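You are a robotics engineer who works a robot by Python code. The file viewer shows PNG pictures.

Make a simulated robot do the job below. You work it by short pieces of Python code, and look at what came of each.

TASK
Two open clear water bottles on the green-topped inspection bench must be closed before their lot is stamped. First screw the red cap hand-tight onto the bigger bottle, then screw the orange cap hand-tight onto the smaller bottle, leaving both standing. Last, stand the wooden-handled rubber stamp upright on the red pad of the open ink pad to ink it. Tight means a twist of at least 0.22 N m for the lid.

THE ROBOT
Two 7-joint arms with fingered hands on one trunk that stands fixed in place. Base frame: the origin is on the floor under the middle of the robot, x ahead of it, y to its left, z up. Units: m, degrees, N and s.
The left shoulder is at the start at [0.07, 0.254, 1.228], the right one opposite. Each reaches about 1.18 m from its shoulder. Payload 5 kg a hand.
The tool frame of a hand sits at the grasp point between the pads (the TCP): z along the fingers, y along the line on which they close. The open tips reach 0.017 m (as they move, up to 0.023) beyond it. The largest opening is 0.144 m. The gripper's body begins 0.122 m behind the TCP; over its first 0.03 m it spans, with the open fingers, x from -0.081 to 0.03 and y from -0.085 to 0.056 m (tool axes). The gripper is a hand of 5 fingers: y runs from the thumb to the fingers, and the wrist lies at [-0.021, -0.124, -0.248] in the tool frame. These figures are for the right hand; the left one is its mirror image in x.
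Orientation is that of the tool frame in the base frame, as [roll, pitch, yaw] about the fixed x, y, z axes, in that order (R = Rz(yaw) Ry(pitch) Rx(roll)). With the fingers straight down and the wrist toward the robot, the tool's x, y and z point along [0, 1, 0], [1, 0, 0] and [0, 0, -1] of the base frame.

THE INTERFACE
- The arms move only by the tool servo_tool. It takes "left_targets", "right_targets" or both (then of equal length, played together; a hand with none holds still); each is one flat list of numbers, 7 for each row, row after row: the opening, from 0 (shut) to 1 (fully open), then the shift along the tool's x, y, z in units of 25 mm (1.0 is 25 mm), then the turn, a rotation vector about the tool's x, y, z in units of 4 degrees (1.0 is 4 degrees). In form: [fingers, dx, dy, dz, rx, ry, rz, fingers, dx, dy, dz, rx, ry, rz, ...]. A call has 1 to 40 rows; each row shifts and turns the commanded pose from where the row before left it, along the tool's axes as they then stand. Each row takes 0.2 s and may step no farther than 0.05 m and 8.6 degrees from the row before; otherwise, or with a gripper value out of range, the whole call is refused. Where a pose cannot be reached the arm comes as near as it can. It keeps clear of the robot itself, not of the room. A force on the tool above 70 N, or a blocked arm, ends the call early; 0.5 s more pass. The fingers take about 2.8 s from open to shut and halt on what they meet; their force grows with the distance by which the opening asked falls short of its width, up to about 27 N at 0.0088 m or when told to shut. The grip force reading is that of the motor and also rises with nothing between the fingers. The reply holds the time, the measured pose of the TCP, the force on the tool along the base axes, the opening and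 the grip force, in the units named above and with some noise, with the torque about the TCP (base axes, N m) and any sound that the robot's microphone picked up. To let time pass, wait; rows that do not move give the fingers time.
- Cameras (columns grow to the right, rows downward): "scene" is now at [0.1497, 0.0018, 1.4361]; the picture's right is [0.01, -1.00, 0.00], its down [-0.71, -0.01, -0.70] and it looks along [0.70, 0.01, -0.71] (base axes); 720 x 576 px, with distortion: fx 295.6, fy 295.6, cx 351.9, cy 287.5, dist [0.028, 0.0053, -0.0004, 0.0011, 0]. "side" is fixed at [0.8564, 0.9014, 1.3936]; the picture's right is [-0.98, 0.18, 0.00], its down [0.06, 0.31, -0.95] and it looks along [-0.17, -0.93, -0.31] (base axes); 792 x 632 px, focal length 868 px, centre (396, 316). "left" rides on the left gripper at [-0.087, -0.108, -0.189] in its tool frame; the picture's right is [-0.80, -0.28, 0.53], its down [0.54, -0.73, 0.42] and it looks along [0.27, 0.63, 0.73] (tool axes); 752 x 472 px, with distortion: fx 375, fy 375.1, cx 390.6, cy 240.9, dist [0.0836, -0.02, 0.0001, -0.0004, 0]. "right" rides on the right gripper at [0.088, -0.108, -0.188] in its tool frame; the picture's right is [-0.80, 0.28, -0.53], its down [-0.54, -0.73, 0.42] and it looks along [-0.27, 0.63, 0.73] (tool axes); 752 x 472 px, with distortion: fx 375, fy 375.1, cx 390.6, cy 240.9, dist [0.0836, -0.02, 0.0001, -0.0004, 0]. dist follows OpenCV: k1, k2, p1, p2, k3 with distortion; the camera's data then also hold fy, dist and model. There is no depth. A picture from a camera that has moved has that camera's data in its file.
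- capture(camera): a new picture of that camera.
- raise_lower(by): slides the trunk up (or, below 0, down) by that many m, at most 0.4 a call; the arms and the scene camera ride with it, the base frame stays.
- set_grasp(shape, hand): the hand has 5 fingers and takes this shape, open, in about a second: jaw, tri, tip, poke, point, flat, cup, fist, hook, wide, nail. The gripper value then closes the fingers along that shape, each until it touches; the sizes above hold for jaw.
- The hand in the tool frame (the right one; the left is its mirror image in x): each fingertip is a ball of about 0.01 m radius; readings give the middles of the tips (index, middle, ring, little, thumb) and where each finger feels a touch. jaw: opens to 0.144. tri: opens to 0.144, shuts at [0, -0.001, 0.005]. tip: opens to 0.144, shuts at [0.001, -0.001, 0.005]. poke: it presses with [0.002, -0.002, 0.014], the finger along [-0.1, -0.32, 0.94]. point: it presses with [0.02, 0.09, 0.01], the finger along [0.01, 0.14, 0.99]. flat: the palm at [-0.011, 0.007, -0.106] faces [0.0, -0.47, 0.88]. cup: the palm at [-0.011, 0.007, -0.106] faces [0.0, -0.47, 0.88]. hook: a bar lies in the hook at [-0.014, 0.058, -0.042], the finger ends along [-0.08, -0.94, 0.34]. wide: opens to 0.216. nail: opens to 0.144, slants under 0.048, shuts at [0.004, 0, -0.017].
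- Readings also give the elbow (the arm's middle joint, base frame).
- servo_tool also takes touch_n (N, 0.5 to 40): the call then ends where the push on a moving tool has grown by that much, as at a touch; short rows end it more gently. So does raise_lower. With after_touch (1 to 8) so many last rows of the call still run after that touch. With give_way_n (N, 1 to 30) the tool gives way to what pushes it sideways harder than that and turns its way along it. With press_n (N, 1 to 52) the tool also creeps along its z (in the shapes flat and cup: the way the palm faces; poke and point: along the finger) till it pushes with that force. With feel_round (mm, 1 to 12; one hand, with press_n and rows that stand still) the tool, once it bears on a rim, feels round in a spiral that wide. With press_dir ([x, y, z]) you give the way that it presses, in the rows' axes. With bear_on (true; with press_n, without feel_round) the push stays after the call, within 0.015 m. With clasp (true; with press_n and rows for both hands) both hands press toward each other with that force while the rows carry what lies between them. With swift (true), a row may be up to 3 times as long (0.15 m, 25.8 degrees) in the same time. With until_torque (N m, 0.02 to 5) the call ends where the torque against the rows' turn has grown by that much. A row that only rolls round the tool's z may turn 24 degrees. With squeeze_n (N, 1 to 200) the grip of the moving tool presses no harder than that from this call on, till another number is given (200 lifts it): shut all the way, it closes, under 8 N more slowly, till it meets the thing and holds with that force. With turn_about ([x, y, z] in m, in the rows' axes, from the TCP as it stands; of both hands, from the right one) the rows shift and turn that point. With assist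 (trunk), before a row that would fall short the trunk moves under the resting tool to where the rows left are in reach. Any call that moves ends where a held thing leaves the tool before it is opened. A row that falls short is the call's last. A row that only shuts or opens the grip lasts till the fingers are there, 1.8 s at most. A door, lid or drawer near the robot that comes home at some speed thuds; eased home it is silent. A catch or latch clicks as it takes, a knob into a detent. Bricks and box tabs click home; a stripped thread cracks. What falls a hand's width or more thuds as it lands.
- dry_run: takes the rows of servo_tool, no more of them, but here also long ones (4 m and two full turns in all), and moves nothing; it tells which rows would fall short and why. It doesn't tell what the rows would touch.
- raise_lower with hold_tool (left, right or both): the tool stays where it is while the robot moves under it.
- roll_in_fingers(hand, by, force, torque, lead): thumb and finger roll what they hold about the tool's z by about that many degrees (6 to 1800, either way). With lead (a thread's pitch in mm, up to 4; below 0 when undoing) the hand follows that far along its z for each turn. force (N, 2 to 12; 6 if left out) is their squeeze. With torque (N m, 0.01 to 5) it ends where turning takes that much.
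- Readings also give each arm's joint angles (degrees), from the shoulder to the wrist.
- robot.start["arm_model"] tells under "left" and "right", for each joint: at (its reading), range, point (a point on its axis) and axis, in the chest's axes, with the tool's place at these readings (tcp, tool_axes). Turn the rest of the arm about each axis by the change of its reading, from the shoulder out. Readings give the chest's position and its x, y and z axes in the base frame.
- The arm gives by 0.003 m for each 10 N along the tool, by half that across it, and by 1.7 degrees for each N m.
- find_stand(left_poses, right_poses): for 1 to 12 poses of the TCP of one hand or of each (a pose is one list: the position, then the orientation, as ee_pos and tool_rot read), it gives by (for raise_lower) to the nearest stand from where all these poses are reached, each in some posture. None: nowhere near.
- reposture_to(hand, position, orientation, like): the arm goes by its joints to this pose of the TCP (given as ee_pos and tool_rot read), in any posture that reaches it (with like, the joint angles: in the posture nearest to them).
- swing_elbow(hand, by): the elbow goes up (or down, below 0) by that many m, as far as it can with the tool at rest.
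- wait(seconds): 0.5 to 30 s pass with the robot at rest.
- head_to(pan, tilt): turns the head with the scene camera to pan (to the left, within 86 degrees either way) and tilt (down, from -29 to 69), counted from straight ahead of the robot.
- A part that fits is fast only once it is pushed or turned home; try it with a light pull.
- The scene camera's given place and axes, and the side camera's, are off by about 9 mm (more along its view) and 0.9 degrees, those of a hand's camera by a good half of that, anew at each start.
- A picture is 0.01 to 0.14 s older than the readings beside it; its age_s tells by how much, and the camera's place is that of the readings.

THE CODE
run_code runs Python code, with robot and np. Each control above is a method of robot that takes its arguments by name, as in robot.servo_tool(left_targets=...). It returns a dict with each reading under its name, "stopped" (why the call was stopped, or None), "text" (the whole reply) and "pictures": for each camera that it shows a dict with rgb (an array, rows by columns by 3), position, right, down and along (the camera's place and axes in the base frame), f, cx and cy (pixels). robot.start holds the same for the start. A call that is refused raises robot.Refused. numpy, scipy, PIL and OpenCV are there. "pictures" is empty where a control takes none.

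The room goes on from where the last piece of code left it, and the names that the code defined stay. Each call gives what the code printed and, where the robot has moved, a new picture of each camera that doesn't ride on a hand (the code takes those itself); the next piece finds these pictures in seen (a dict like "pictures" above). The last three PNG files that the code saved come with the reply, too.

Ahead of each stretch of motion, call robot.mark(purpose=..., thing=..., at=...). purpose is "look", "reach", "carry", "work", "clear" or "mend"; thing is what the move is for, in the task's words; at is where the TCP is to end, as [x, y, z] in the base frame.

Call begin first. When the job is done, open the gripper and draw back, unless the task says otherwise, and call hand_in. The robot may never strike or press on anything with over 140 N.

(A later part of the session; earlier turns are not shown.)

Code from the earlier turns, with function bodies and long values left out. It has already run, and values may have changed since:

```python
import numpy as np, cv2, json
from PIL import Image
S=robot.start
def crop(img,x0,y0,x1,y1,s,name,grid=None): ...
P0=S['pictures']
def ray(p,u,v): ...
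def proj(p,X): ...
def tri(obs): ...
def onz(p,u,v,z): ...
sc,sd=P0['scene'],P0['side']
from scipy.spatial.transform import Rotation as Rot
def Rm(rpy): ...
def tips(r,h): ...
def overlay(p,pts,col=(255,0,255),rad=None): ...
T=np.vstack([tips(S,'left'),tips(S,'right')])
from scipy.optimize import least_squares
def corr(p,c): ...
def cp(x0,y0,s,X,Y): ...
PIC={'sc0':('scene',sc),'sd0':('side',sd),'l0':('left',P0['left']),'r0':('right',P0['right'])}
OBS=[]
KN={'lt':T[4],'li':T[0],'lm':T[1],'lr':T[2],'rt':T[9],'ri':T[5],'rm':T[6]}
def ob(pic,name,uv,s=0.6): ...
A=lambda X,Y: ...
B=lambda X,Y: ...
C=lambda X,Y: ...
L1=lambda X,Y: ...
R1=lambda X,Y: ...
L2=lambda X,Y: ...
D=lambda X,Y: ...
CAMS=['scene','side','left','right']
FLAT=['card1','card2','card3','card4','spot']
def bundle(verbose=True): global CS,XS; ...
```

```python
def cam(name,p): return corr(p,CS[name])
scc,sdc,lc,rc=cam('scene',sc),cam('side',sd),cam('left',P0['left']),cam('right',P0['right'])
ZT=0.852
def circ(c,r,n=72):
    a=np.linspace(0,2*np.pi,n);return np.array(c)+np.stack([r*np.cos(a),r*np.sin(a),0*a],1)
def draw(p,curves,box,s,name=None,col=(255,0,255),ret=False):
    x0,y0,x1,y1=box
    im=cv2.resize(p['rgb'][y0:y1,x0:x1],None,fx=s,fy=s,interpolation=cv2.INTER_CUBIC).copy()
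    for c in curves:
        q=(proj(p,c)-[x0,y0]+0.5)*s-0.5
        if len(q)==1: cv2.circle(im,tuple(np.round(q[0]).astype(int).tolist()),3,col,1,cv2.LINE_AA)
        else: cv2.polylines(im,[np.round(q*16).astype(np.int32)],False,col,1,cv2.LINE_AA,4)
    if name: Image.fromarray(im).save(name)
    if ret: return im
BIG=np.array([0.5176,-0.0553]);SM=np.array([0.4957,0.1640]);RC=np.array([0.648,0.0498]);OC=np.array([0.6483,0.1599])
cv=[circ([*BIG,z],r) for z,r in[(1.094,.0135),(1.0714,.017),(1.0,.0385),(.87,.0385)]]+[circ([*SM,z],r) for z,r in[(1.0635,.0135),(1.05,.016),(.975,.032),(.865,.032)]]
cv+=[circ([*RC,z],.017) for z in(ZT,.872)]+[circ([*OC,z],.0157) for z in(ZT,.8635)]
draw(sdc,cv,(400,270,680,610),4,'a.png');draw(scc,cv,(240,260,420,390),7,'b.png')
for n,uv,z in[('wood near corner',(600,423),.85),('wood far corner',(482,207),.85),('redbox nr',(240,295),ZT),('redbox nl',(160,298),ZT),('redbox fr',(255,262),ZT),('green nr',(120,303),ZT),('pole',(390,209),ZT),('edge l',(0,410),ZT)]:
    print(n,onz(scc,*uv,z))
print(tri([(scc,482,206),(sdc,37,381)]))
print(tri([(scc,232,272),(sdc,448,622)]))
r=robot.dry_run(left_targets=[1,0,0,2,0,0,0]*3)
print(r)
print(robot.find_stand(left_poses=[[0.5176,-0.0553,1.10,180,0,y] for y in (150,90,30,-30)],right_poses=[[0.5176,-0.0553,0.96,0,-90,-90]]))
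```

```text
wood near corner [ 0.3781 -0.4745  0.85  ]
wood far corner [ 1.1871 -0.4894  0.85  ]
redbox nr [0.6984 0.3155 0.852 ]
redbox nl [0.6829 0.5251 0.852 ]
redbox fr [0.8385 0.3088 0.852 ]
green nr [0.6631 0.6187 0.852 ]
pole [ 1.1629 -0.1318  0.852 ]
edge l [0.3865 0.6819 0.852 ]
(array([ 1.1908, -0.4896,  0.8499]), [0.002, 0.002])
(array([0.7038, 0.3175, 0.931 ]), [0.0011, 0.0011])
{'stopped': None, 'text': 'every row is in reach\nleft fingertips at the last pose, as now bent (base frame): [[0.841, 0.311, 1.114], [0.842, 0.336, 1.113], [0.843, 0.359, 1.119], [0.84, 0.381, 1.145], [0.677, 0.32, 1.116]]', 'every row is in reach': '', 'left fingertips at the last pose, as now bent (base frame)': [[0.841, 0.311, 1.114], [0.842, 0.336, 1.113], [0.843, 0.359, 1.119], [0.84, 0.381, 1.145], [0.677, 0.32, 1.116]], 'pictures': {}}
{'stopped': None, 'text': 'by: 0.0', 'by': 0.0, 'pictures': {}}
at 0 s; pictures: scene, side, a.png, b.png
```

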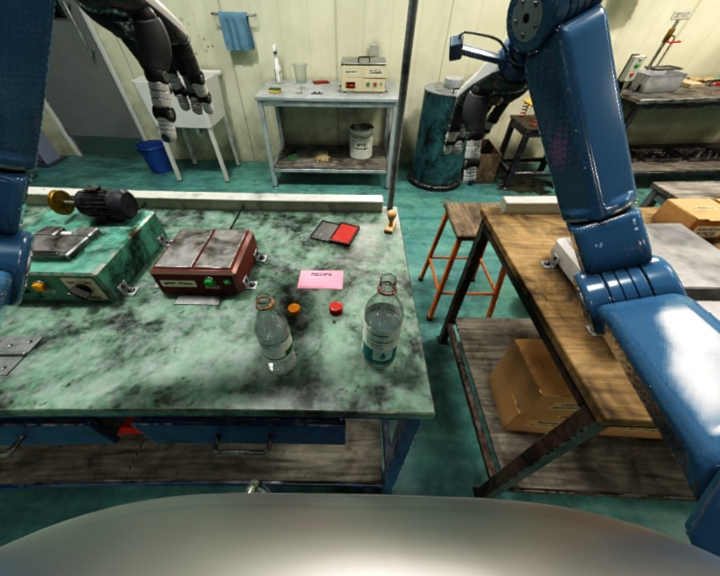

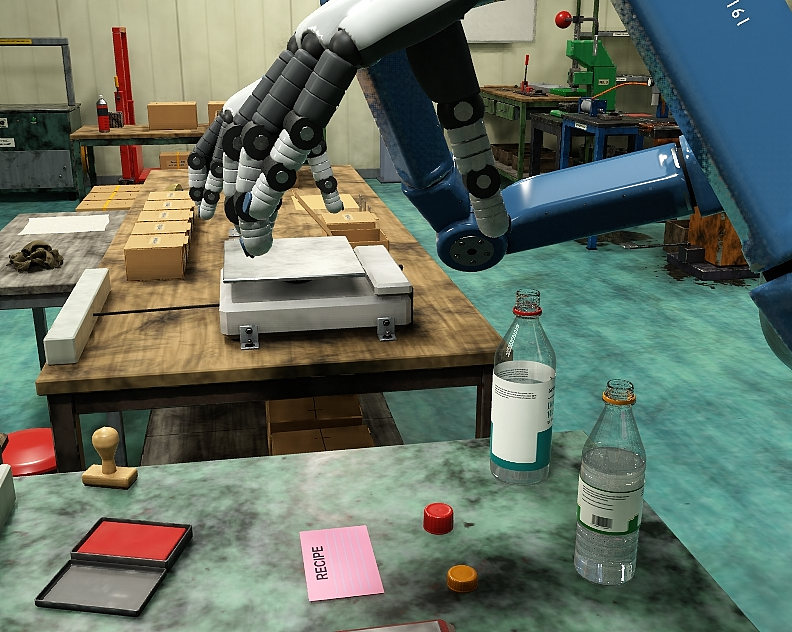

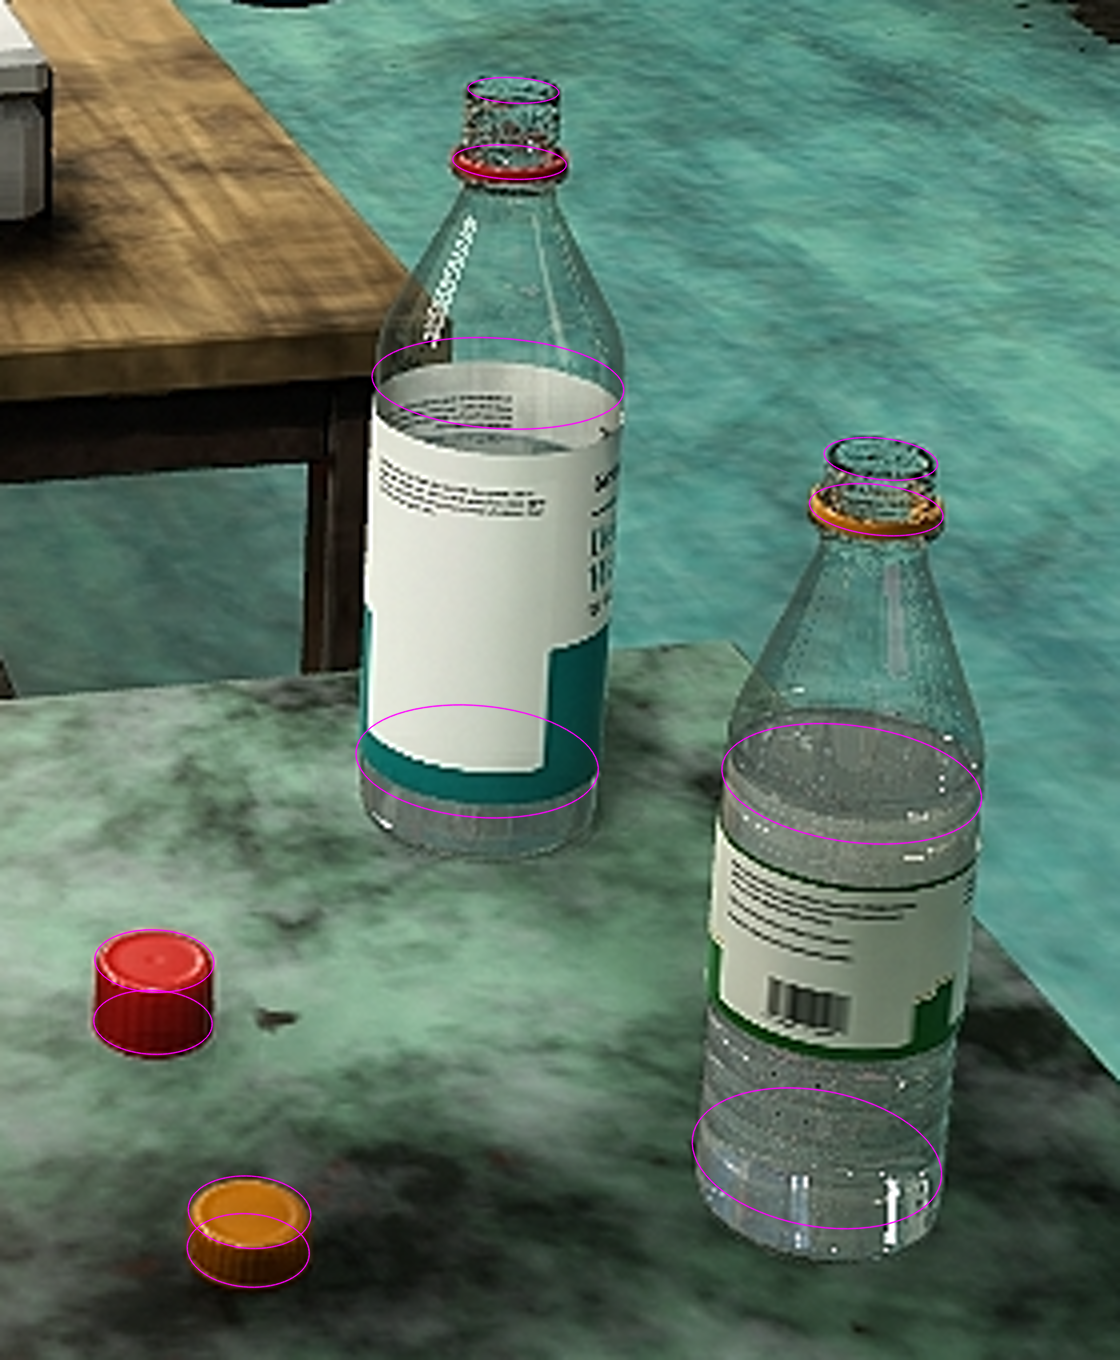

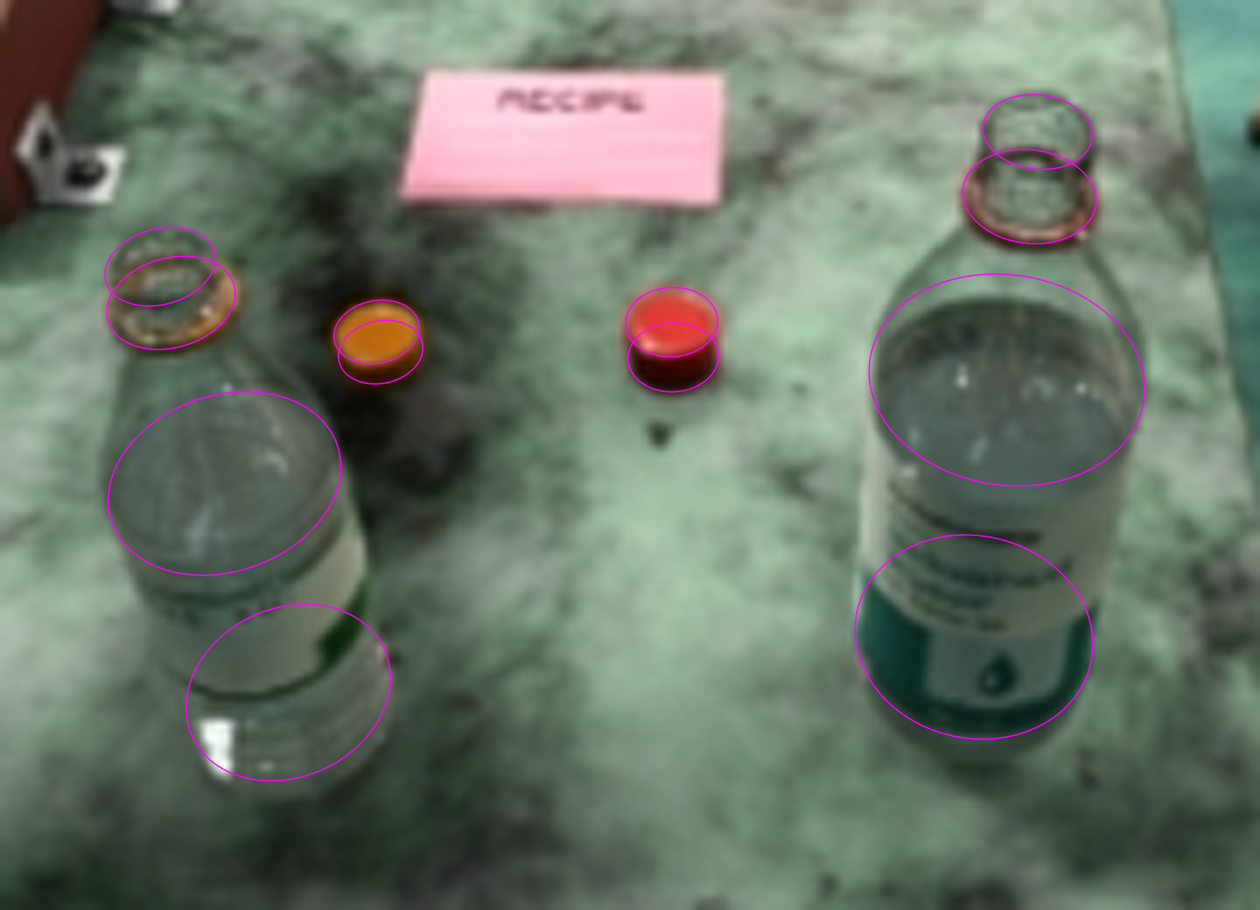

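```python
AM=S['arm_model']
def fk(h,q,full=False):
    m=AM[h];Tt=np.eye(4);P=[];Ax=[]
    for i in range(7):
        a=np.array(m['axis'][i]);a/=np.linalg.norm(a);p=np.array(m['point'][i])
        P.append(Tt[:3,:3]@p+Tt[:3,3]);Ax.append(Tt[:3,:3]@a)
        R=cv2.Rodrigues(a*np.radians(q[i]-m['at'][i]))[0];E=np.eye(4);E[:3,:3]=R;E[:3,3]=p-R@p;Tt=Tt@E
    pos=Tt[:3,:3]@m['tcp']+Tt[:3,3];R=Tt[:3,:3]@np.array(m['tool_axes']).T
    return (pos,R,np.array(P),np.array(Ax)) if full else (pos,R)
CH=np.array(S['chest position']);CR=np.array(S['chest axes']).T
for h in('left','right'):
    p,R,Pj,Ax=fk(h,S[h+'_joint angles'],True)
    print(h,CH+CR@p,S[h+'_ee_pos'],CH+CR@Pj[3],S[h+'_elbow'])
    print((Pj-p)@R, Ax@R)
p,R,Pj,Ax=fk('right',S['right_joint angles'],True)
Rr=Rm(S['right_tool_rot']);pr=np.array(S['right_ee_pos'])
c=pr+Rr@[.088,-.108,-.188]
draw(scc,[circ(c,.03),[c],[pr+Rr@[-.021,-.124,-.248]],[CH+CR@Pj[6]],[CH+CR@Pj[4]],[CH+CR@Pj[3]],circ(CH+CR@Pj[3],.055),circ(CH+CR@Pj[5],.055)],(420,0,720,340),3,'a.png')
draw(sdc,[circ(c,.03),[c],[pr+Rr@[-.021,-.124,-.248]],[CH+CR@Pj[6]],[CH+CR@Pj[4]],[CH+CR@Pj[3]],circ(CH+CR@Pj[3],.055),circ(CH+CR@Pj[5],.055)],(180,0,792,340),2,'b.png')
```

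```text
left [0.753  0.3208 1.2725] [0.7624, 0.3206, 1.2675] [0.448  0.5266 1.1713] [0.4475, 0.5272, 1.1731]
[[-0.1477 -0.6837  0.0427]
 [-0.0656 -0.6836  0.0426]
 [ 0.0199 -0.5752  0.0681]
 [ 0.2062 -0.3052  0.0996]
 [ 0.1599 -0.2272 -0.0105]
 [ 0.0212 -0.1243 -0.2482]
 [ 0.0213 -0.0912 -0.2043]] [[-1.     -0.0014 -0.0001]
 [-0.0002  0.2285 -0.9735]
 [-0.609  -0.7722 -0.1811]
 [-0.6976  0.4128  0.5856]
 [ 0.4719 -0.3504  0.809 ]
 [-0.8517 -0.4185  0.3153]
 [-0.     -0.6018 -0.7986]]
right [ 0.8066 -0.2259  1.1799] [0.8136, -0.227, 1.1764] [ 0.4814 -0.4331  1.0905] [0.4824, -0.4321, 1.0918]
[[ 0.0554 -0.7365 -0.0503]
 [-0.0267 -0.7366 -0.0501]
 [-0.085  -0.6188 -0.0008]
 [-0.2068 -0.3258  0.0877]
 [-0.1559 -0.2397 -0.014 ]
 [-0.0214 -0.1244 -0.2482]
 [-0.0214 -0.0912 -0.2043]] [[-1.     -0.0009  0.0006]
 [ 0.0009 -0.3859  0.9225]
 [-0.4152  0.8391  0.3514]
 [-0.8152 -0.1718 -0.553 ]
 [ 0.4581  0.3928 -0.7974]
 [-0.866   0.3993 -0.3009]
 [ 0.      0.6018  0.7986]]
at 0 s; pictures: a.png, b.png
```

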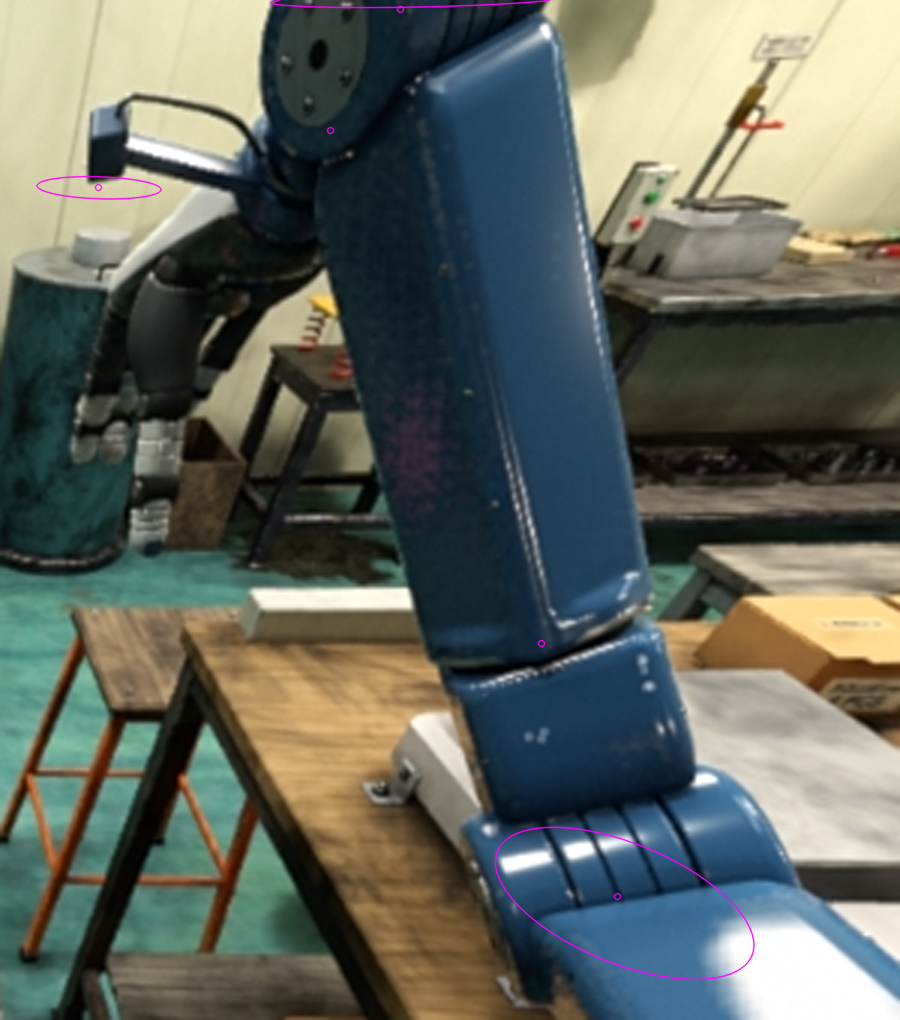

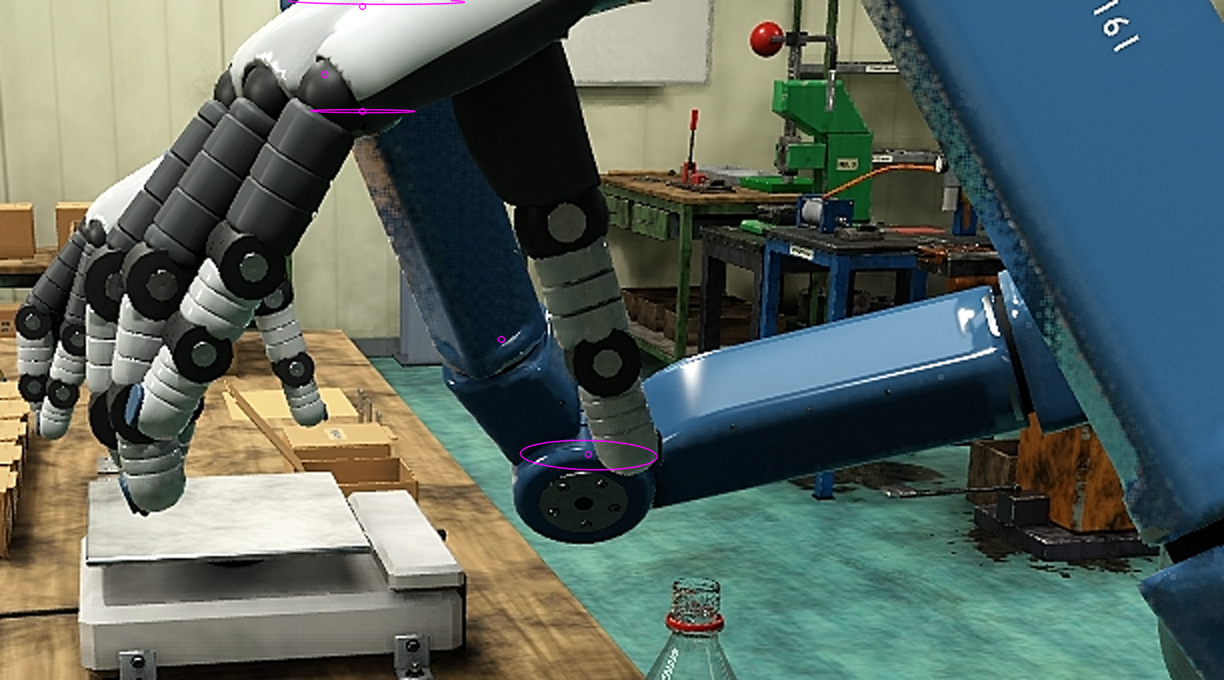

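```python
def Rdown(psi):
    return Rm([180,0,psi+90])
def Rside(h,phi,tilt=0):
    # z horizontal with heading phi; index side up; tilt>0 leans the fingers down
    z=np.array([np.cos(np.radians(phi)),np.sin(np.radians(phi)),0]);x=np.array([0,0,1. if h=='right' else -1.]);y=np.cross(z,x)
    R=np.stack([x,y,z],1)
    return R@Rot.from_rotvec([0,np.radians(-tilt if h=='right' else tilt),0]).as_matrix()
def jac(h,q):
    p,R,P,Ax=fk(h,q,True)
    return p,R,P,np.vstack([np.cross(Ax,p-P).T,Ax.T])
def ik(h,q,pos,R,dz=0,it=40,null=0.0,qref=None):
    pos=CR.T@(np.array(pos)-CH-[0,0,dz]);R=CR.T@R;q=np.array(q,float);lim=np.array(AM[h]['range'])
    for _ in range(it):
        p,Rc,P,J=jac(h,q)
        e=np.r_[pos-p,cv2.Rodrigues(R@Rc.T)[0].ravel()*.3];J=J.copy();J[3:]*=.3
        if np.linalg.norm(e)<2e-5: break
        free=np.ones(7,bool)
        for k in range(3):
            Jf=J*free;dq=np.degrees(Jf.T@np.linalg.solve(Jf@Jf.T+1e-5*np.eye(6),e))
            hit=((q<=lim[:,0]+1e-6)&(dq<0))|((q>=lim[:,1]-1e-6)&(dq>0))
            if not hit.any():break
            free&=~hit
        dq*=min(1,15/max(abs(dq).max(),1e-9));q=np.clip(q+dq,lim[:,0],lim[:,1])
    return q,np.linalg.norm(e)
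def armpts(h,q,dz=0):
    p,R,P,Ax=fk(h,q,True);return (P@CR.T)+CH+[0,0,dz]
def sols(h,pos,R,dz,n=25,seed=0):
    rng=np.random.default_rng(seed);out=[]
    for i in range(n):
        q0=np.array([rng.uniform(-30,90),rng.uniform(0,100),rng.uniform(-90,30),rng.uniform(60,130),rng.uniform(-120,120),rng.uniform(-110,110),rng.uniform(-120,120)])
        q,e=ik(h,q0,pos,R,dz)
        if e<1e-3: out.append(q)
    return out
np.set_printoptions(precision=3,suppress=True,linewidth=200)
def follow(h,q,poses,dz,show=1):
    out=[]
    for i,(p,R) in enumerate(poses):
        q,e=ik(h,q,p,R,dz);out.append(q)
        if show and (i%show==0 or i==len(poses)-1): print(i,np.round(p,3),np.round(q).astype(int),round(e,4),'elbow',armpts(h,q,dz)[3],'wrist',armpts(h,q,dz)[5])
    return out
def lerp(a,b,n):
    (p0,R0),(p1,R1)=a,b;w=Rot.from_matrix(R0.T@R1).as_rotvec()
    return [(np.array(p0)+(np.array(p1)-p0)*t,R0@Rot.from_rotvec(w*t).as_matrix()) for t in np.linspace(0,1,n+1)[1:]]
def pose(r,h): return np.array(r[h+'_ee_pos'],float),Rm(r[h+'_tool_rot'])
for dz in(0.1,0.25):
    print('=== dz',dz)
    a=pose(S,'left');a=(a[0]+[0,0,dz],a[1])
    path=lerp(a,([*RC,1.05],Rdown(-80)),12)+lerp(([*RC,1.05],Rdown(-80)),([*RC,.868],Rdown(-80)),6)
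    qs=follow('left',S['left_joint angles'],path,dz,6)
    path=lerp(path[-1],([*RC,1.13],Rdown(-60)),6)+lerp(([*RC,1.13],Rdown(-60)),([*BIG,1.11],Rdown(40)),12)
    qs=follow('left',qs[-1],path,dz,6)
    qs=follow('left',qs[-1],[(np.array([*BIG,1.1]),Rdown(p)) for p in range(40,-261,-10)],dz,3)
    print('right hold')
    a=pose(S,'right');a=(a[0]+[0,0,dz],a[1])
    path=lerp(a,([BIG[0],BIG[1]-.12,.98],Rside('right',90)),18)+lerp(([BIG[0],BIG[1]-.12,.98],Rside('right',90)),([*BIG,.97],Rside('right',90)),3)
    qs=follow('right',S['right_joint angles'],path,dz,4)
```

```text
=== dz 0.1
0 [0.753 0.298 1.341] [  74   37  -28  101   55 -113   28] 0.0 elbow [0.445 0.524 1.248] wrist [0.632 0.334 1.589]
6 [0.696 0.163 1.182] [ 56  34 -29 111  67 -99   6] 0.0 elbow [0.418 0.502 1.131] wrist [0.626 0.268 1.431]
12 [0.648 0.05  1.02 ] [ 46  27 -38 108  72 -89 -23] 0.0 elbow [0.394 0.451 1.049] wrist [0.647 0.176 1.268]
17 [0.648 0.05  0.868] [ 35  28 -41 102  66 -78 -33] 0.0 elbow [0.337 0.453 0.996] wrist [0.647 0.176 1.116]
0 [0.648 0.05  0.912] [ 37  28 -40 106  65 -81 -27] 0.0 elbow [0.347 0.456 1.006] wrist [0.64  0.176 1.16 ]
6 [0.637 0.041 1.128] [ 52  25 -36 119  60 -98  12] 0.0 elbow [0.429 0.435 1.084] wrist [0.577 0.152 1.377]
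12 [ 0.572 -0.012  1.118] [  71   23  -66  129   46 -114   83] 0.0 elbow [0.493 0.41  1.196] wrist [0.448 0.013 1.367]
17 [ 0.518 -0.055  1.11 ] [ 100    9  -94  121   79 -115  148] 0.0 elbow [0.53  0.294 1.408] wrist [ 0.409 -0.119  1.358]
0 [ 0.518 -0.055  1.1  ] [ 100    9  -95  121   78 -115  148] 0.0 elbow [0.531 0.293 1.402] wrist [ 0.409 -0.119  1.348]
3 [ 0.518 -0.055  1.1  ] [ 101   16  -96  130   65 -101  122] 0.0 elbow [0.52  0.353 1.413] wrist [ 0.391 -0.056  1.348]
6 [ 0.518 -0.055  1.1  ] [101  26 -97 134  59 -81  93] 0.0 elbow [0.498 0.427 1.407] wrist [0.408 0.007 1.348]
9 [ 0.518 -0.055  1.1  ] [101  34 -97 132  65 -60  57] 0.0 elbow [0.473 0.484 1.397] wrist [0.454 0.054 1.348]
12 [ 0.518 -0.055  1.1  ] [100  36 -98 124  89 -47  10] 0.0 elbow [0.465 0.499 1.393] wrist [0.517 0.071 1.348]
15 [ 0.518 -0.055  1.1  ] [ 95  33 -92 114 114 -57 -35] 0.0 elbow [0.482 0.476 1.358] wrist [0.58  0.054 1.348]
18 [ 0.518 -0.055  1.1  ] [ 91  26 -88 104 124 -75 -65] 0.0 elbow [0.507 0.425 1.334] wrist [0.626 0.008 1.348]
21 [ 0.518 -0.055  1.1  ] [ 90  18 -87  97 127 -93 -89] 0.0 elbow [0.526 0.362 1.328] wrist [ 0.644 -0.055  1.348]
24 [ 0.518 -0.055  1.1  ] [  91   11  -88   93  125 -108 -111] 0.0 elbow [0.536 0.306 1.332] wrist [ 0.627 -0.118  1.348]
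27 [ 0.518 -0.055  1.1  ] [  96    6  -93   95  120 -115 -136] 0.0 elbow [0.537 0.266 1.37 ] wrist [ 0.581 -0.164  1.348]
30 [ 0.518 -0.055  1.1  ] [ 102    3  -99  101  111 -115 -162] 0.0 elbow [0.529 0.246 1.421] wrist [ 0.518 -0.181  1.348]
right hold
0 [ 0.797 -0.224  1.26 ] [  64   25  -23  101   39 -112   32] 0.0 elbow [ 0.469 -0.438  1.164] wrist [ 0.673 -0.267  1.506]
4 [ 0.731 -0.213  1.194] [  45   25   -8  114   48 -106   40] 0.0 elbow [ 0.395 -0.448  1.049] wrist [ 0.607 -0.337  1.41 ]
8 [ 0.666 -0.201  1.128] [ 24  20   7 123  56 -96  42] 0.0 elbow [ 0.282 -0.42   0.943] wrist [ 0.541 -0.392  1.289]
12 [ 0.6   -0.19   1.062] [  6  11  18 126  68 -85  35] 0.0 elbow [ 0.148 -0.35   0.874] wrist [ 0.476 -0.424  1.148]
16 [ 0.534 -0.178  0.996] [ -8  -1  25 121  84 -79  22] 0.0 elbow [ 0.033 -0.263  0.858] wrist [ 0.41  -0.427  0.997]
20 [ 0.518 -0.055  0.97 ] [-14 -12  15 122  77 -74  15] 0.0 elbow [-0.009 -0.162  0.873] wrist [ 0.393 -0.304  0.949]
=== dz 0.25
0 [0.753 0.298 1.479] [  72   38  -28  102   55 -112   29] 0.0 elbow [0.441 0.527 1.389] wrist [0.632 0.334 1.727]
6 [0.696 0.163 1.245] [ 48  36 -30 113  63 -91   3] 0.0 elbow [0.378 0.516 1.239] wrist [0.626 0.268 1.493]
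12 [0.648 0.05  1.02 ] [ 36  29 -43 102  67 -77 -33] 0.0 elbow [0.341 0.46  1.153] wrist [0.647 0.176 1.268]
17 [0.648 0.05  0.868] [ 30  26 -46  90  64 -66 -44] 0.0 elbow [0.303 0.44  1.114] wrist [0.647 0.176 1.116]
0 [0.648 0.05  0.912] [ 30  28 -45  96  62 -68 -37] 0.0 elbow [0.306 0.449 1.121] wrist [0.64  0.176 1.16 ]
6 [0.637 0.041 1.128] [ 38  28 -39 118  50 -86   5] 0.0 elbow [0.354 0.454 1.16 ] wrist [0.577 0.152 1.377]
12 [ 0.572 -0.012  1.118] [  33   14  -50  128    7 -113   53] 0.0 elbow [0.342 0.341 1.104] wrist [0.448 0.013 1.366]
17 [ 0.518 -0.055  1.11 ] [  84    9 -101  119   61 -115  149] 0.0 elbow [0.534 0.291 1.422] wrist [ 0.409 -0.119  1.358]
0 [ 0.518 -0.055  1.1  ] [  84    9 -102  119   60 -114  149] 0.0 elbow [0.534 0.29  1.417] wrist [ 0.409 -0.119  1.348]
3 [ 0.518 -0.055  1.1  ] [  89   15 -108  127   48  -98  126] 0.0 elbow [0.531 0.339 1.459] wrist [ 0.391 -0.056  1.348]
6 [ 0.518 -0.055  1.1  ] [  94   22 -113  131   40  -75  101] 0.0 elbow [0.515 0.403 1.491] wrist [0.408 0.007 1.348]
9 [ 0.518 -0.055  1.1  ] [  99   28 -118  129   42  -48   73] 0.0 elbow [0.495 0.447 1.526] wrist [0.454 0.054 1.348]
12 [ 0.518 -0.055  1.1  ] [ 113   21 -134  122   64  -15   36] 0.0 elbow [0.489 0.4   1.629] wrist [0.517 0.071 1.348]
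15 [ 0.518 -0.055  1.1  ] [ 121    8 -146  112   12   20   73] 0.0 elbow [0.484 0.302 1.691] wrist [0.58  0.054 1.348]
18 [ 0.518 -0.055  1.1  ] [ 119    3 -145  102    0   42   62] 0.0 elbow [0.494 0.259 1.676] wrist [0.627 0.008 1.348]
21 [ 0.518 -0.055  1.1  ] [ 117   -3 -142   94  -11   59   48] 0.0 elbow [0.499 0.21  1.66 ] wrist [ 0.644 -0.055  1.348]
24 [ 0.518 -0.055  1.1  ] [ 116   -9 -140   91  -22   71   33] 0.0 elbow [0.494 0.161 1.653] wrist [ 0.627 -0.118  1.348]
27 [ 0.518 -0.055  1.1  ] [ 117  -14 -138   93  -35   76   17] 0.0 elbow [0.48 0.12 1.66] wrist [ 0.581 -0.164  1.348]
30 [ 0.518 -0.055  1.1  ] [ 121  -17 -136   99  -50   74    3] 0.0 elbow [0.461 0.093 1.679] wrist [ 0.518 -0.181  1.348]
right hold
0 [ 0.797 -0.224  1.402] [  63   25  -23  101   38 -112   32] 0.0 elbow [ 0.466 -0.439  1.308] wrist [ 0.673 -0.267  1.647]
4 [ 0.731 -0.213  1.302] [  40   26   -8  115   46 -102   39] 0.0 elbow [ 0.369 -0.453  1.176] wrist [ 0.607 -0.337  1.518]
8 [ 0.666 -0.201  1.203] [ 16  21   6 121  55 -87  36] 0.0 elbow [ 0.226 -0.425  1.068] wrist [ 0.541 -0.392  1.364]
12 [ 0.6   -0.19   1.104] [ -3  12  15 118  70 -74  22] 0.0 elbow [ 0.083 -0.357  1.019] wrist [ 0.476 -0.424  1.19 ]
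16 [ 0.534 -0.178  1.005] [-13   3  20 105  91 -72   2] 0.0 elbow [ 0.    -0.286  1.013] wrist [ 0.41  -0.427  1.005]
20 [ 0.518 -0.055  0.97 ] [-16  -7  13 102  88 -67  -5] 0.0 elbow [-0.022 -0.2    1.019] wrist [ 0.393 -0.304  0.949]
at 0 s; pictures: none, as the robot has not moved
```

```python
from scipy.interpolate import PchipInterpolator, CubicSpline
from scipy.spatial.transform import RotationSpline
def rows_from(p0,R0,path):
    out=[];p,R=np.array(p0,float),R0
    for q,Q,g in path:
        d=R.T@(np.array(q)-p)/.025;w=np.degrees(Rot.from_matrix(R.T@Q).as_rotvec())/4
        out+= [float(g),*map(float,d),*map(float,w)];p,R=np.array(q,float),Q
    return out
def dry(h,poses,dz=0,r=None):
    r=r or S;p0,R0=pose(r,h)
    rows=rows_from(p0,R0,[(np.array(p)-[0,0,dz],R,.5) for p,R in poses])
    t=robot.dry_run(**{h+'_targets':rows})['text']
    return '\n'.join(l for l in t.split('\n') if 'fingertips' not in l)
def Rtilt(psi,t): return Rdown(psi)@Rot.from_rotvec([np.radians(-t),0,0]).as_matrix()
print(Rtilt(0,20)[:,2])
ST=np.array([1.0314,-0.1211]);PAD=np.mean([XS[k] for k in('pa','pb','pc','pd')],0)
for dz in(0,0.15,0.25,0.32):
    print('==== dz',dz)
    print('L cap',dry('left',[([*RC,1.05],Rdown(-100)),([*RC,.868],Rdown(-110)),([*RC,1.13],Rdown(-80)),([*BIG,1.13],Rdown(-30)),([*BIG,1.1],Rdown(10))]+[([*BIG,1.1],Rdown(p)) for p in range(-10,-231,-20)],dz))
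    print('R hold',dry('right',[([.62,-.2,1.08],Rside('right',70,45)),([BIG[0],-.17,.98],Rside('right',90)),([*BIG,.975],Rside('right',90))],dz))
    print('R cap',dry('right',[([*OC,1.15],Rdown(100)),([*OC,.868],Rdown(110)),([*OC,1.1],Rdown(120)),([*SM,1.1],Rdown(170))]+[([*SM,1.07],Rdown(p)) for p in range(170,-31,-20)],dz))
    print('L hold',dry('left',[([.6,.3,1.08],Rside('left',-70,45)),([SM[0],.28,.96],Rside('left',-90)),([*SM,.955],Rside('left',-90))],dz))
    print('stamp',dry('right',[([*ST,1.0],Rtilt(0,20)),([*ST,.91],Rtilt(0,20)),([*PAD[:2],.95],Rtilt(0,20))],dz))
```

```text
[ 0.342 -0.    -0.94 ]
==== dz 0
L cap every row is in reach
R hold every row is in reach
R cap every row is in reach
L hold every row is in reach
stamp every row is in reach
==== dz 0.15
L cap every row is in reach
R hold every row is in reach
R cap every row is in reach
L hold every row is in reach
stamp every row is in reach
==== dz 0.25
L cap every row is in reach
R hold every row is in reach
R cap every row is in reach
L hold every row is in reach
stamp every row is in reach
==== dz 0.32
L cap every row is in reach
R hold every row is in reach
R cap every row is in reach
L hold every row is in reach
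stamp every row is in reach
at 0 s; pictures: scene, side
```

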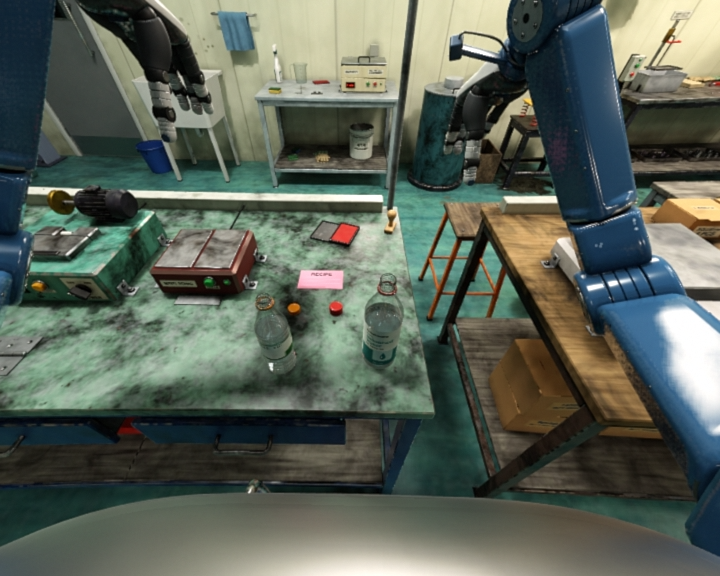

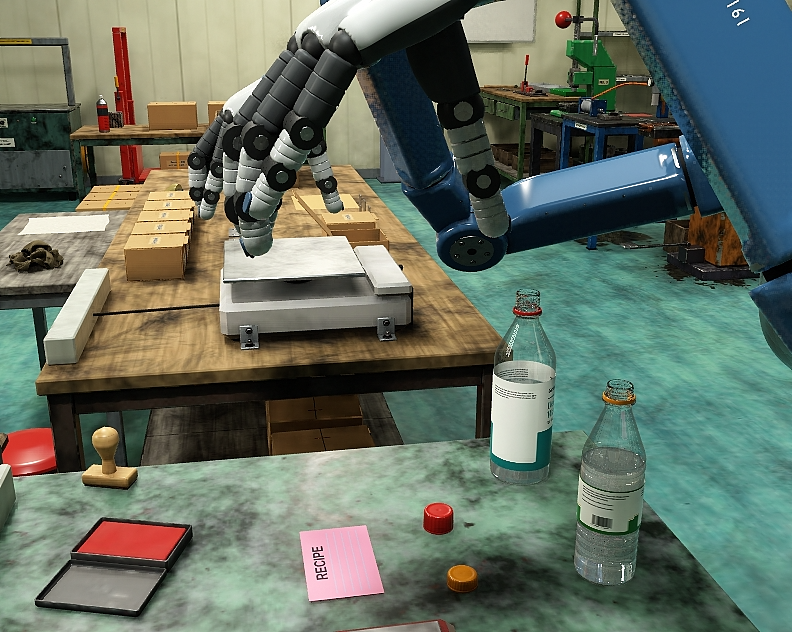

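```python
def bottle_pts(c,prof):
    out=[]
    for z in np.arange(ZT,prof[-1][0]+.001,.008):
        r=np.interp(z,*zip(*prof));out.append(circ([*c,z],r,17)[:-1])
    return np.vstack(out)
OBST={'big':bottle_pts(BIG,[(ZT,.039),(1.005,.039),(1.062,.017),(1.098,.017)]),'small':bottle_pts(SM,[(ZT,.033),(.985,.033),(1.042,.016),(1.066,.016)])}
def segd(P,a,b):
    t=np.clip((P-a)@(b-a)/max((b-a)@(b-a),1e-12),0,1);return np.linalg.norm(P-a-t[:,None]*(b-a),axis=1).min()
def caps(h,q,dz,p=None,R=None):
    Pj=armpts(h,q,dz)
    if p is None:
        p,R=fk(h,q);p=CH+[0,0,dz]+CR@p;R=CR@R
    m=np.array([1,1,1.]) if h=='right' else np.array([-1,1,1.]);t=lambda *v:p+R@(m*v)
    return {'upper':(Pj[1],Pj[3],.06),'elbow':(Pj[3],Pj[3],.085),'fore':(Pj[3],Pj[5],.055),'wrist':(Pj[5],Pj[5],.06),'flange':(Pj[5],t(-.021,-.06,-.165),.04),'cam':(t(.088,-.108,-.188),t(.097,-.128,-.212),.022),'palm':(t(-.025,-.06,-.16),t(-.025,.02,-.11),.055)}
def clear(h,q,dz,obst=None,p=None,R=None):
    best=(9,)
    for k,(a,b,r) in caps(h,q,dz,p,R).items():
        for n in (obst or OBST):
            d=segd(OBST[n],a,b)-r
            if d<best[0]:best=(round(d,3),k,n)
    return best
def selfmotion(h,q,pos,R,dz,step,n):
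    out=[]
    for i in range(n):
        J=jac(h,q)[3];v=np.linalg.svd(J)[2][-1]
        if (armpts(h,q+v*.1,dz)[3][2]-armpts(h,q,dz)[3][2])<0:v=-v
        q,e=ik(h,q+v*step,pos,R,dz);out.append(q)
    return out
for h,c,psi,q0 in[('left',RC,-110,[30,26,-46,90,64,-66,-44]),('right',OC,90,[30,26,-46,90,64,-66,44]),('right',OC,120,[30,26,-46,90,64,-66,44])]:
  for dz in(0,.15,.28):
    q,e=ik(h,q0,[*c,.865],Rdown(psi),dz);print(h,psi,dz,e)
    for q in selfmotion(h,q,[*c,.865],Rdown(psi),dz,-12,2)[::-1]+[q]+selfmotion(h,q,[*c,.865],Rdown(psi),dz,15,5):
        print('  ',np.round(q).astype(int),armpts(h,q,dz)[3],clear(h,q,dz))
```

```text
left -110 0 2.024990258892938e-08
   [  42   17  -31   96   75 -105  -57] [0.395 0.376 0.91 ] (np.float64(0.034), 'fore', 'small')
   [ 45  22 -38  96  81 -99 -56] [0.404 0.409 0.936] (np.float64(0.054), 'fore', 'small')
   [ 49  26 -45  96  86 -93 -55] [0.413 0.438 0.964] (np.float64(0.07), 'cam', 'small')
   [ 55  30 -54  96  92 -86 -55] [0.425 0.466 1.004] (np.float64(0.07), 'cam', 'small')
   [ 62  34 -64  96  98 -79 -56] [0.435 0.487 1.046] (np.float64(0.07), 'cam', 'small')
   [ 68  36 -74  96 103 -73 -57] [0.445 0.501 1.088] (np.float64(0.07), 'cam', 'small')
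   [ 75  37 -84  96 109 -67 -59] [0.453 0.508 1.131] (np.float64(0.07), 'cam', 'small')
   [ 83  37 -93  96 115 -61 -61] [0.461 0.508 1.173] (np.float64(0.07), 'cam', 'small')
left -110 0.15 1.1703296462949592e-05
   [ 34  18 -35  88  69 -95 -69] [0.348 0.378 1.019] (np.float64(0.037), 'fore', 'small')
   [ 38  22 -42  88  75 -90 -68] [0.362 0.407 1.042] (np.float64(0.052), 'fore', 'small')
   [ 42  25 -50  88  80 -84 -66] [0.376 0.432 1.068] (np.float64(0.066), 'fore', 'small')
   [ 48  29 -59  88  87 -78 -66] [0.394 0.456 1.103] (np.float64(0.07), 'cam', 'small')
   [ 54  32 -69  88  93 -71 -66] [0.412 0.472 1.141] (np.float64(0.07), 'cam', 'small')
   [ 60  33 -79  88  99 -65 -66] [0.429 0.482 1.179] (np.float64(0.07), 'cam', 'small')
   [ 67  34 -89  88 106 -59 -68] [0.446 0.486 1.217] (np.float64(0.07), 'cam', 'small')
   [ 74  34 -99  88 113 -54 -70] [0.461 0.484 1.255] (np.float64(0.07), 'cam', 'small')
left -110 0.28 4.7444732875184345e-07
   [ 30  15 -37  75  66 -86 -81] [0.325 0.357 1.126] (np.float64(0.043), 'fore', 'small')
   [ 34  19 -45  75  72 -81 -79] [0.34  0.382 1.145] (np.float64(0.058), 'fore', 'small')
   [ 37  22 -52  75  78 -77 -78] [0.356 0.404 1.166] (np.float64(0.07), 'cam', 'small')
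   [ 43  25 -62  75  85 -71 -77] [0.377 0.424 1.195] (np.float64(0.07), 'cam', 'small')
   [ 48  27 -72  75  92 -65 -77] [0.398 0.438 1.226] (np.float64(0.07), 'cam', 'small')
   [ 54  28 -82  75  99 -59 -77] [0.419 0.446 1.258] (np.float64(0.07), 'cam', 'small')
   [ 60  29 -92  75 107 -54 -79] [0.439 0.447 1.29 ] (np.float64(0.07), 'cam', 'small')
   [  65   28 -102   75  115  -49  -81] [0.457 0.443 1.321] (np.float64(0.07), 'cam', 'small')
right 90 0 3.1103295856593393e-07
   [ 48   6 -47  92  62 -87 -29] [ 0.432 -0.276  0.928] (np.float64(-0.02), 'fore', 'big')
   [ 52  10 -53  92  67 -81 -27] [ 0.45  -0.303  0.956] (np.float64(-0.002), 'fore', 'big')
   [ 57  13 -60  92  72 -76 -24] [ 0.467 -0.327  0.988] (np.float64(0.013), 'fore', 'big')
   [ 63  16 -69  92  78 -68 -22] [ 0.486 -0.348  1.032] (np.float64(0.026), 'fore', 'big')
   [ 70  18 -78  92  84 -61 -21] [ 0.502 -0.362  1.079] (np.float64(0.033), 'fore', 'big')
   [ 77  19 -87  92  90 -54 -21] [ 0.514 -0.369  1.127] (np.float64(0.041), 'fore', 'big')
   [ 84  18 -96  92  97 -47 -21] [ 0.522 -0.367  1.176] (np.float64(0.048), 'fore', 'big')
   [  91   17 -105   92  104  -40  -23] [ 0.527 -0.359  1.222] (np.float64(0.055), 'cam', 'big')
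right 90 0.15 3.805988564325597e-09
   [ 39   6 -50  84  57 -76 -39] [ 0.384 -0.279  1.029] (np.float64(-0.02), 'fore', 'big')
   [ 44  10 -57  84  63 -71 -36] [ 0.406 -0.303  1.053] (np.float64(-0.008), 'fore', 'big')
   [ 49  12 -64  84  68 -66 -34] [ 0.428 -0.323  1.081] (np.float64(0.004), 'fore', 'big')
   [ 55  15 -74  84  74 -59 -31] [ 0.453 -0.34   1.119] (np.float64(0.018), 'fore', 'big')
   [ 62  16 -83  84  80 -52 -29] [ 0.476 -0.349  1.161] (np.float64(0.031), 'fore', 'big')
   [ 68  16 -93  84  86 -45 -28] [ 0.495 -0.351  1.204] (np.float64(0.044), 'fore', 'big')
   [  75   15 -102   84   93  -39  -28] [ 0.512 -0.345  1.247] (np.float64(0.054), 'fore', 'big')
   [  81   14 -111   84  101  -32  -29] [ 0.524 -0.333  1.289] (np.float64(0.055), 'cam', 'big')
right 90 0.28 2.102406851401528e-06
   [ 34   4 -51  71  56 -66 -50] [ 0.353 -0.26   1.132] (np.float64(-0.02), 'fore', 'big')
   [ 38   7 -59  71  62 -62 -47] [ 0.375 -0.28   1.151] (np.float64(-0.007), 'fore', 'big')
   [ 43   9 -66  71  67 -57 -45] [ 0.398 -0.296  1.173] (np.float64(0.007), 'fore', 'big')
   [ 49  11 -76  71  74 -51 -42] [ 0.424 -0.31   1.204] (np.float64(0.022), 'fore', 'big')
   [ 54  12 -86  71  81 -45 -40] [ 0.449 -0.316  1.237] (np.float64(0.036), 'fore', 'big')
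   [ 60  12 -96  71  89 -39 -39] [ 0.472 -0.316  1.272] (np.float64(0.048), 'fore', 'big')
   [  66   11 -105   71   97  -33  -40] [ 0.491 -0.309  1.307] (np.float64(0.055), 'cam', 'big')
   [  71    9 -113   71  107  -27  -42] [ 0.506 -0.296  1.338] (np.float64(0.055), 'cam', 'big')
right 120 0 3.5766502424442134e-06
   [ 52   0 -45  79  73 -99 -60] [ 0.453 -0.231  0.956] (np.float64(-0.017), 'fore', 'big')
   [ 56   4 -52  79  79 -93 -58] [ 0.469 -0.256  0.979] (np.float64(0.004), 'fore', 'big')
   [ 60   7 -59  79  86 -88 -58] [ 0.483 -0.278  1.006] (np.float64(0.022), 'fore', 'big')
   [ 65   9 -68  79  93 -81 -57] [ 0.5   -0.298  1.044] (np.float64(0.043), 'fore', 'big')
   [ 71  11 -77  79 101 -75 -58] [ 0.513 -0.312  1.084] (np.float64(0.053), 'fore', 'big')
   [ 77  12 -86  79 109 -68 -60] [ 0.524 -0.319  1.127] (np.float64(0.061), 'fore', 'big')
   [ 83  12 -94  79 117 -63 -63] [ 0.531 -0.319  1.169] (np.float64(0.07), 'fore', 'big')
   [  89   11 -103   79  126  -58  -66] [ 0.535 -0.312  1.21 ] (np.float64(0.079), 'palm', 'small')
right 120 0.15 1.7381085301370836e-06
   [ 44   0 -48  70  68 -90 -71] [ 0.414 -0.23   1.059] (np.float64(-0.014), 'fore', 'big')
   [ 48   3 -55  70  75 -85 -69] [ 0.432 -0.251  1.078] (np.float64(0.001), 'fore', 'big')
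   [ 52   6 -63  70  81 -80 -68] [ 0.45  -0.268  1.101] (np.float64(0.015), 'fore', 'big')
   [ 57   8 -72  70  89 -74 -68] [ 0.47  -0.284  1.133] (np.float64(0.033), 'fore', 'big')
   [ 63   9 -81  70  98 -68 -68] [ 0.489 -0.294  1.168] (np.float64(0.049), 'fore', 'big')
   [ 69  10 -90  70 106 -62 -70] [ 0.504 -0.296  1.205] (np.float64(0.064), 'fore', 'big')
   [ 74   9 -99  70 115 -57 -72] [ 0.517 -0.293  1.241] (np.float64(0.077), 'fore', 'big')
   [  79    8 -108   70  125  -52  -75] [ 0.527 -0.284  1.276] (np.float64(0.079), 'palm', 'small')
right 120 0.28 4.346544155968299e-07
   [ 41  -3 -49  55  65 -81 -83] [ 0.392 -0.204  1.168] (np.float64(0.001), 'fore', 'big')
   [ 44   0 -57  55  72 -77 -82] [ 0.408 -0.22   1.182] (np.float64(0.013), 'fore', 'big')
   [ 47   1 -64  55  79 -73 -81] [ 0.424 -0.233  1.199] (np.float64(0.026), 'fore', 'big')
   [ 52   3 -74  55  88 -68 -80] [ 0.443 -0.244  1.222] (np.float64(0.042), 'fore', 'big')
   [ 56   4 -84  55  98 -63 -81] [ 0.462 -0.25   1.248] (np.float64(0.057), 'fore', 'big')
   [ 61   4 -93  55 107 -58 -82] [ 0.478 -0.251  1.275] (np.float64(0.071), 'fore', 'big')
   [  65    3 -102   55  117  -54  -84] [ 0.492 -0.247  1.302] (np.float64(0.079), 'palm', 'small')
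   [  69    2 -111   55  127  -50  -87] [ 0.503 -0.239  1.327] (np.float64(0.079), 'palm', 'small')
at 0 s; pictures: none, as the robot has not moved
```

```python
def show(r,hs=('left','right')):
    print('t',r.get('time'),'stopped',r.get('stopped'),'chest',r.get('chest position'))
    for h in hs:
        for k in r:
            if k.startswith(h): print('  ',k,r[k])
    known=('stopped','text','time','pictures','chest position','chest axes','head pan, tilt','trunk travel left (down, up)')
    for k in r:
        if not k.startswith(('left','right')) and k not in known: print('  *',k,r[k])
robot.mark(purpose='reach',thing='red cap',at=[0.648,0.05,0.868])
r=robot.raise_lower(by=0.22,hold_tool='both');show(r)
r=robot.set_grasp(shape='tri',hand='left');show(r,['left'])
print(r['text'])
```

```text
t 3.8 stopped None chest [0.0091, 0.0008, 1.4454]
   left_ee_pos [0.7605, 0.3201, 1.2661]
   left_tool_rot [-179.8, 0.1, 90.0]
   left_ft_force [-0.3, 0.2, -0.8]
   left_moment [0.04, -0.02, -0.02]
   left_gripper_width 0.1433
   left_finger_force 0.0
   left_shape jaw
   left_fingertips [[-0.0092, 0.0805, 0.0049], [0.016, 0.0812, 0.0051], [0.0396, 0.0824, 0.0002], [0.0609, 0.0801, -0.026], [0.0003, -0.0832, 0.0027]]
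   left_joint angles [52.7, 44.0, -28.5, 110.7, 46.6, -99.6, 35.1]
   left_elbow [0.365, 0.5688, 1.2591]
   right_ee_pos [0.8143, -0.2273, 1.1745]
   right_tool_rot [-179.9, 0.1, 90.0]
   right_ft_force [-0.1, 1.0, 0.1]
   right_moment [0.02, 0.01, -0.01]
   right_gripper_width 0.1438
   right_finger_force 0.1
   right_shape jaw
   right_fingertips [[0.0099, 0.0811, 0.005], [-0.0154, 0.0823, 0.0066], [-0.0388, 0.0826, -0.0002], [-0.0613, 0.0804, -0.0263], [-0.0004, -0.0829, 0.0034]]
   right_joint angles [46.7, 28.4, -28.8, 103.6, 29.6, -97.1, 31.8]
   right_elbow [0.398, -0.4607, 1.1803]
t 4.7 stopped None chest [0.0092, 0.0008, 1.4454]
   left_ee_pos [0.7611, 0.3201, 1.2676]
   left_tool_rot [-179.9, 0.1, 90.1]
   left_ft_force [0.1, 1.2, 0.6]
   left_moment [0.0, -0.04, 0.0]
   left_gripper_width 0.1422
   left_finger_force 0.0
   left_shape tri
   left_fingertips [[-0.0121, 0.0812, 0.0046], [0.0133, 0.0808, 0.0061], [0.0362, -0.0098, -0.0738], [0.0521, -0.0111, -0.0787], [0.0003, -0.0832, 0.0027]]
   left_joint angles [52.8, 44.0, -28.5, 110.7, 46.5, -99.6, 35.1]
   left_elbow [0.365, 0.5688, 1.2591]
time: 4.7
left_ee_pos: [0.7611, 0.3201, 1.2676]
left_tool_rot: [-179.9, 0.1, 90.1]
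left_ft_force: [0.1, 1.2, 0.6]
left_moment: [0.0, -0.04, 0.0]
left_gripper_width: 0.1422
left_finger_force: 0.0
left_shape: tri
left_fingertips: [[-0.0121, 0.0812, 0.0046], [0.0133, 0.0808, 0.0061], [0.0362, -0.0098, -0.0738], [0.0521, -0.0111, -0.0787], [0.0003, -0.0832, 0.0027]]
left_joint angles: [52.8, 44.0, -28.5, 110.7, 46.5, -99.6, 35.1]
left_elbow: [0.365, 0.5688, 1.2591]
right_ee_pos: [0.8135, -0.2266, 1.1758]
right_tool_rot: [-179.9, 0.1, 90.0]
right_ft_force: [0.3, -0.5, 0.1]
right_moment: [0.0, 0.04, -0.04]
right_gripper_width: 0.1438
right_finger_force: 0.2
right_shape: jaw
right_fingertips: [[0.0099, 0.0811, 0.005], [-0.0154, 0.0823, 0.0066], [-0.0388, 0.0826, -0.0002], [-0.0613, 0.0804, -0.0263], [-0.0004, -0.0829, 0.0034]]
right_joint angles: [46.7, 28.4, -28.8, 103.6, 29.6, -97.2, 31.8]
right_elbow: [0.398, -0.4607, 1.1803]
trunk travel left (down, up): [-0.545, 0.395]
chest position: [0.0092, 0.0008, 1.4454]
chest axes: [[1.0, 0.0, -0.006], [0.0, 1.0, -0.0006], [0.006, 0.0006, 1.0]]
head pan, tilt: [0.6, 45.1]
at 5 s; pictures: scene, side
```

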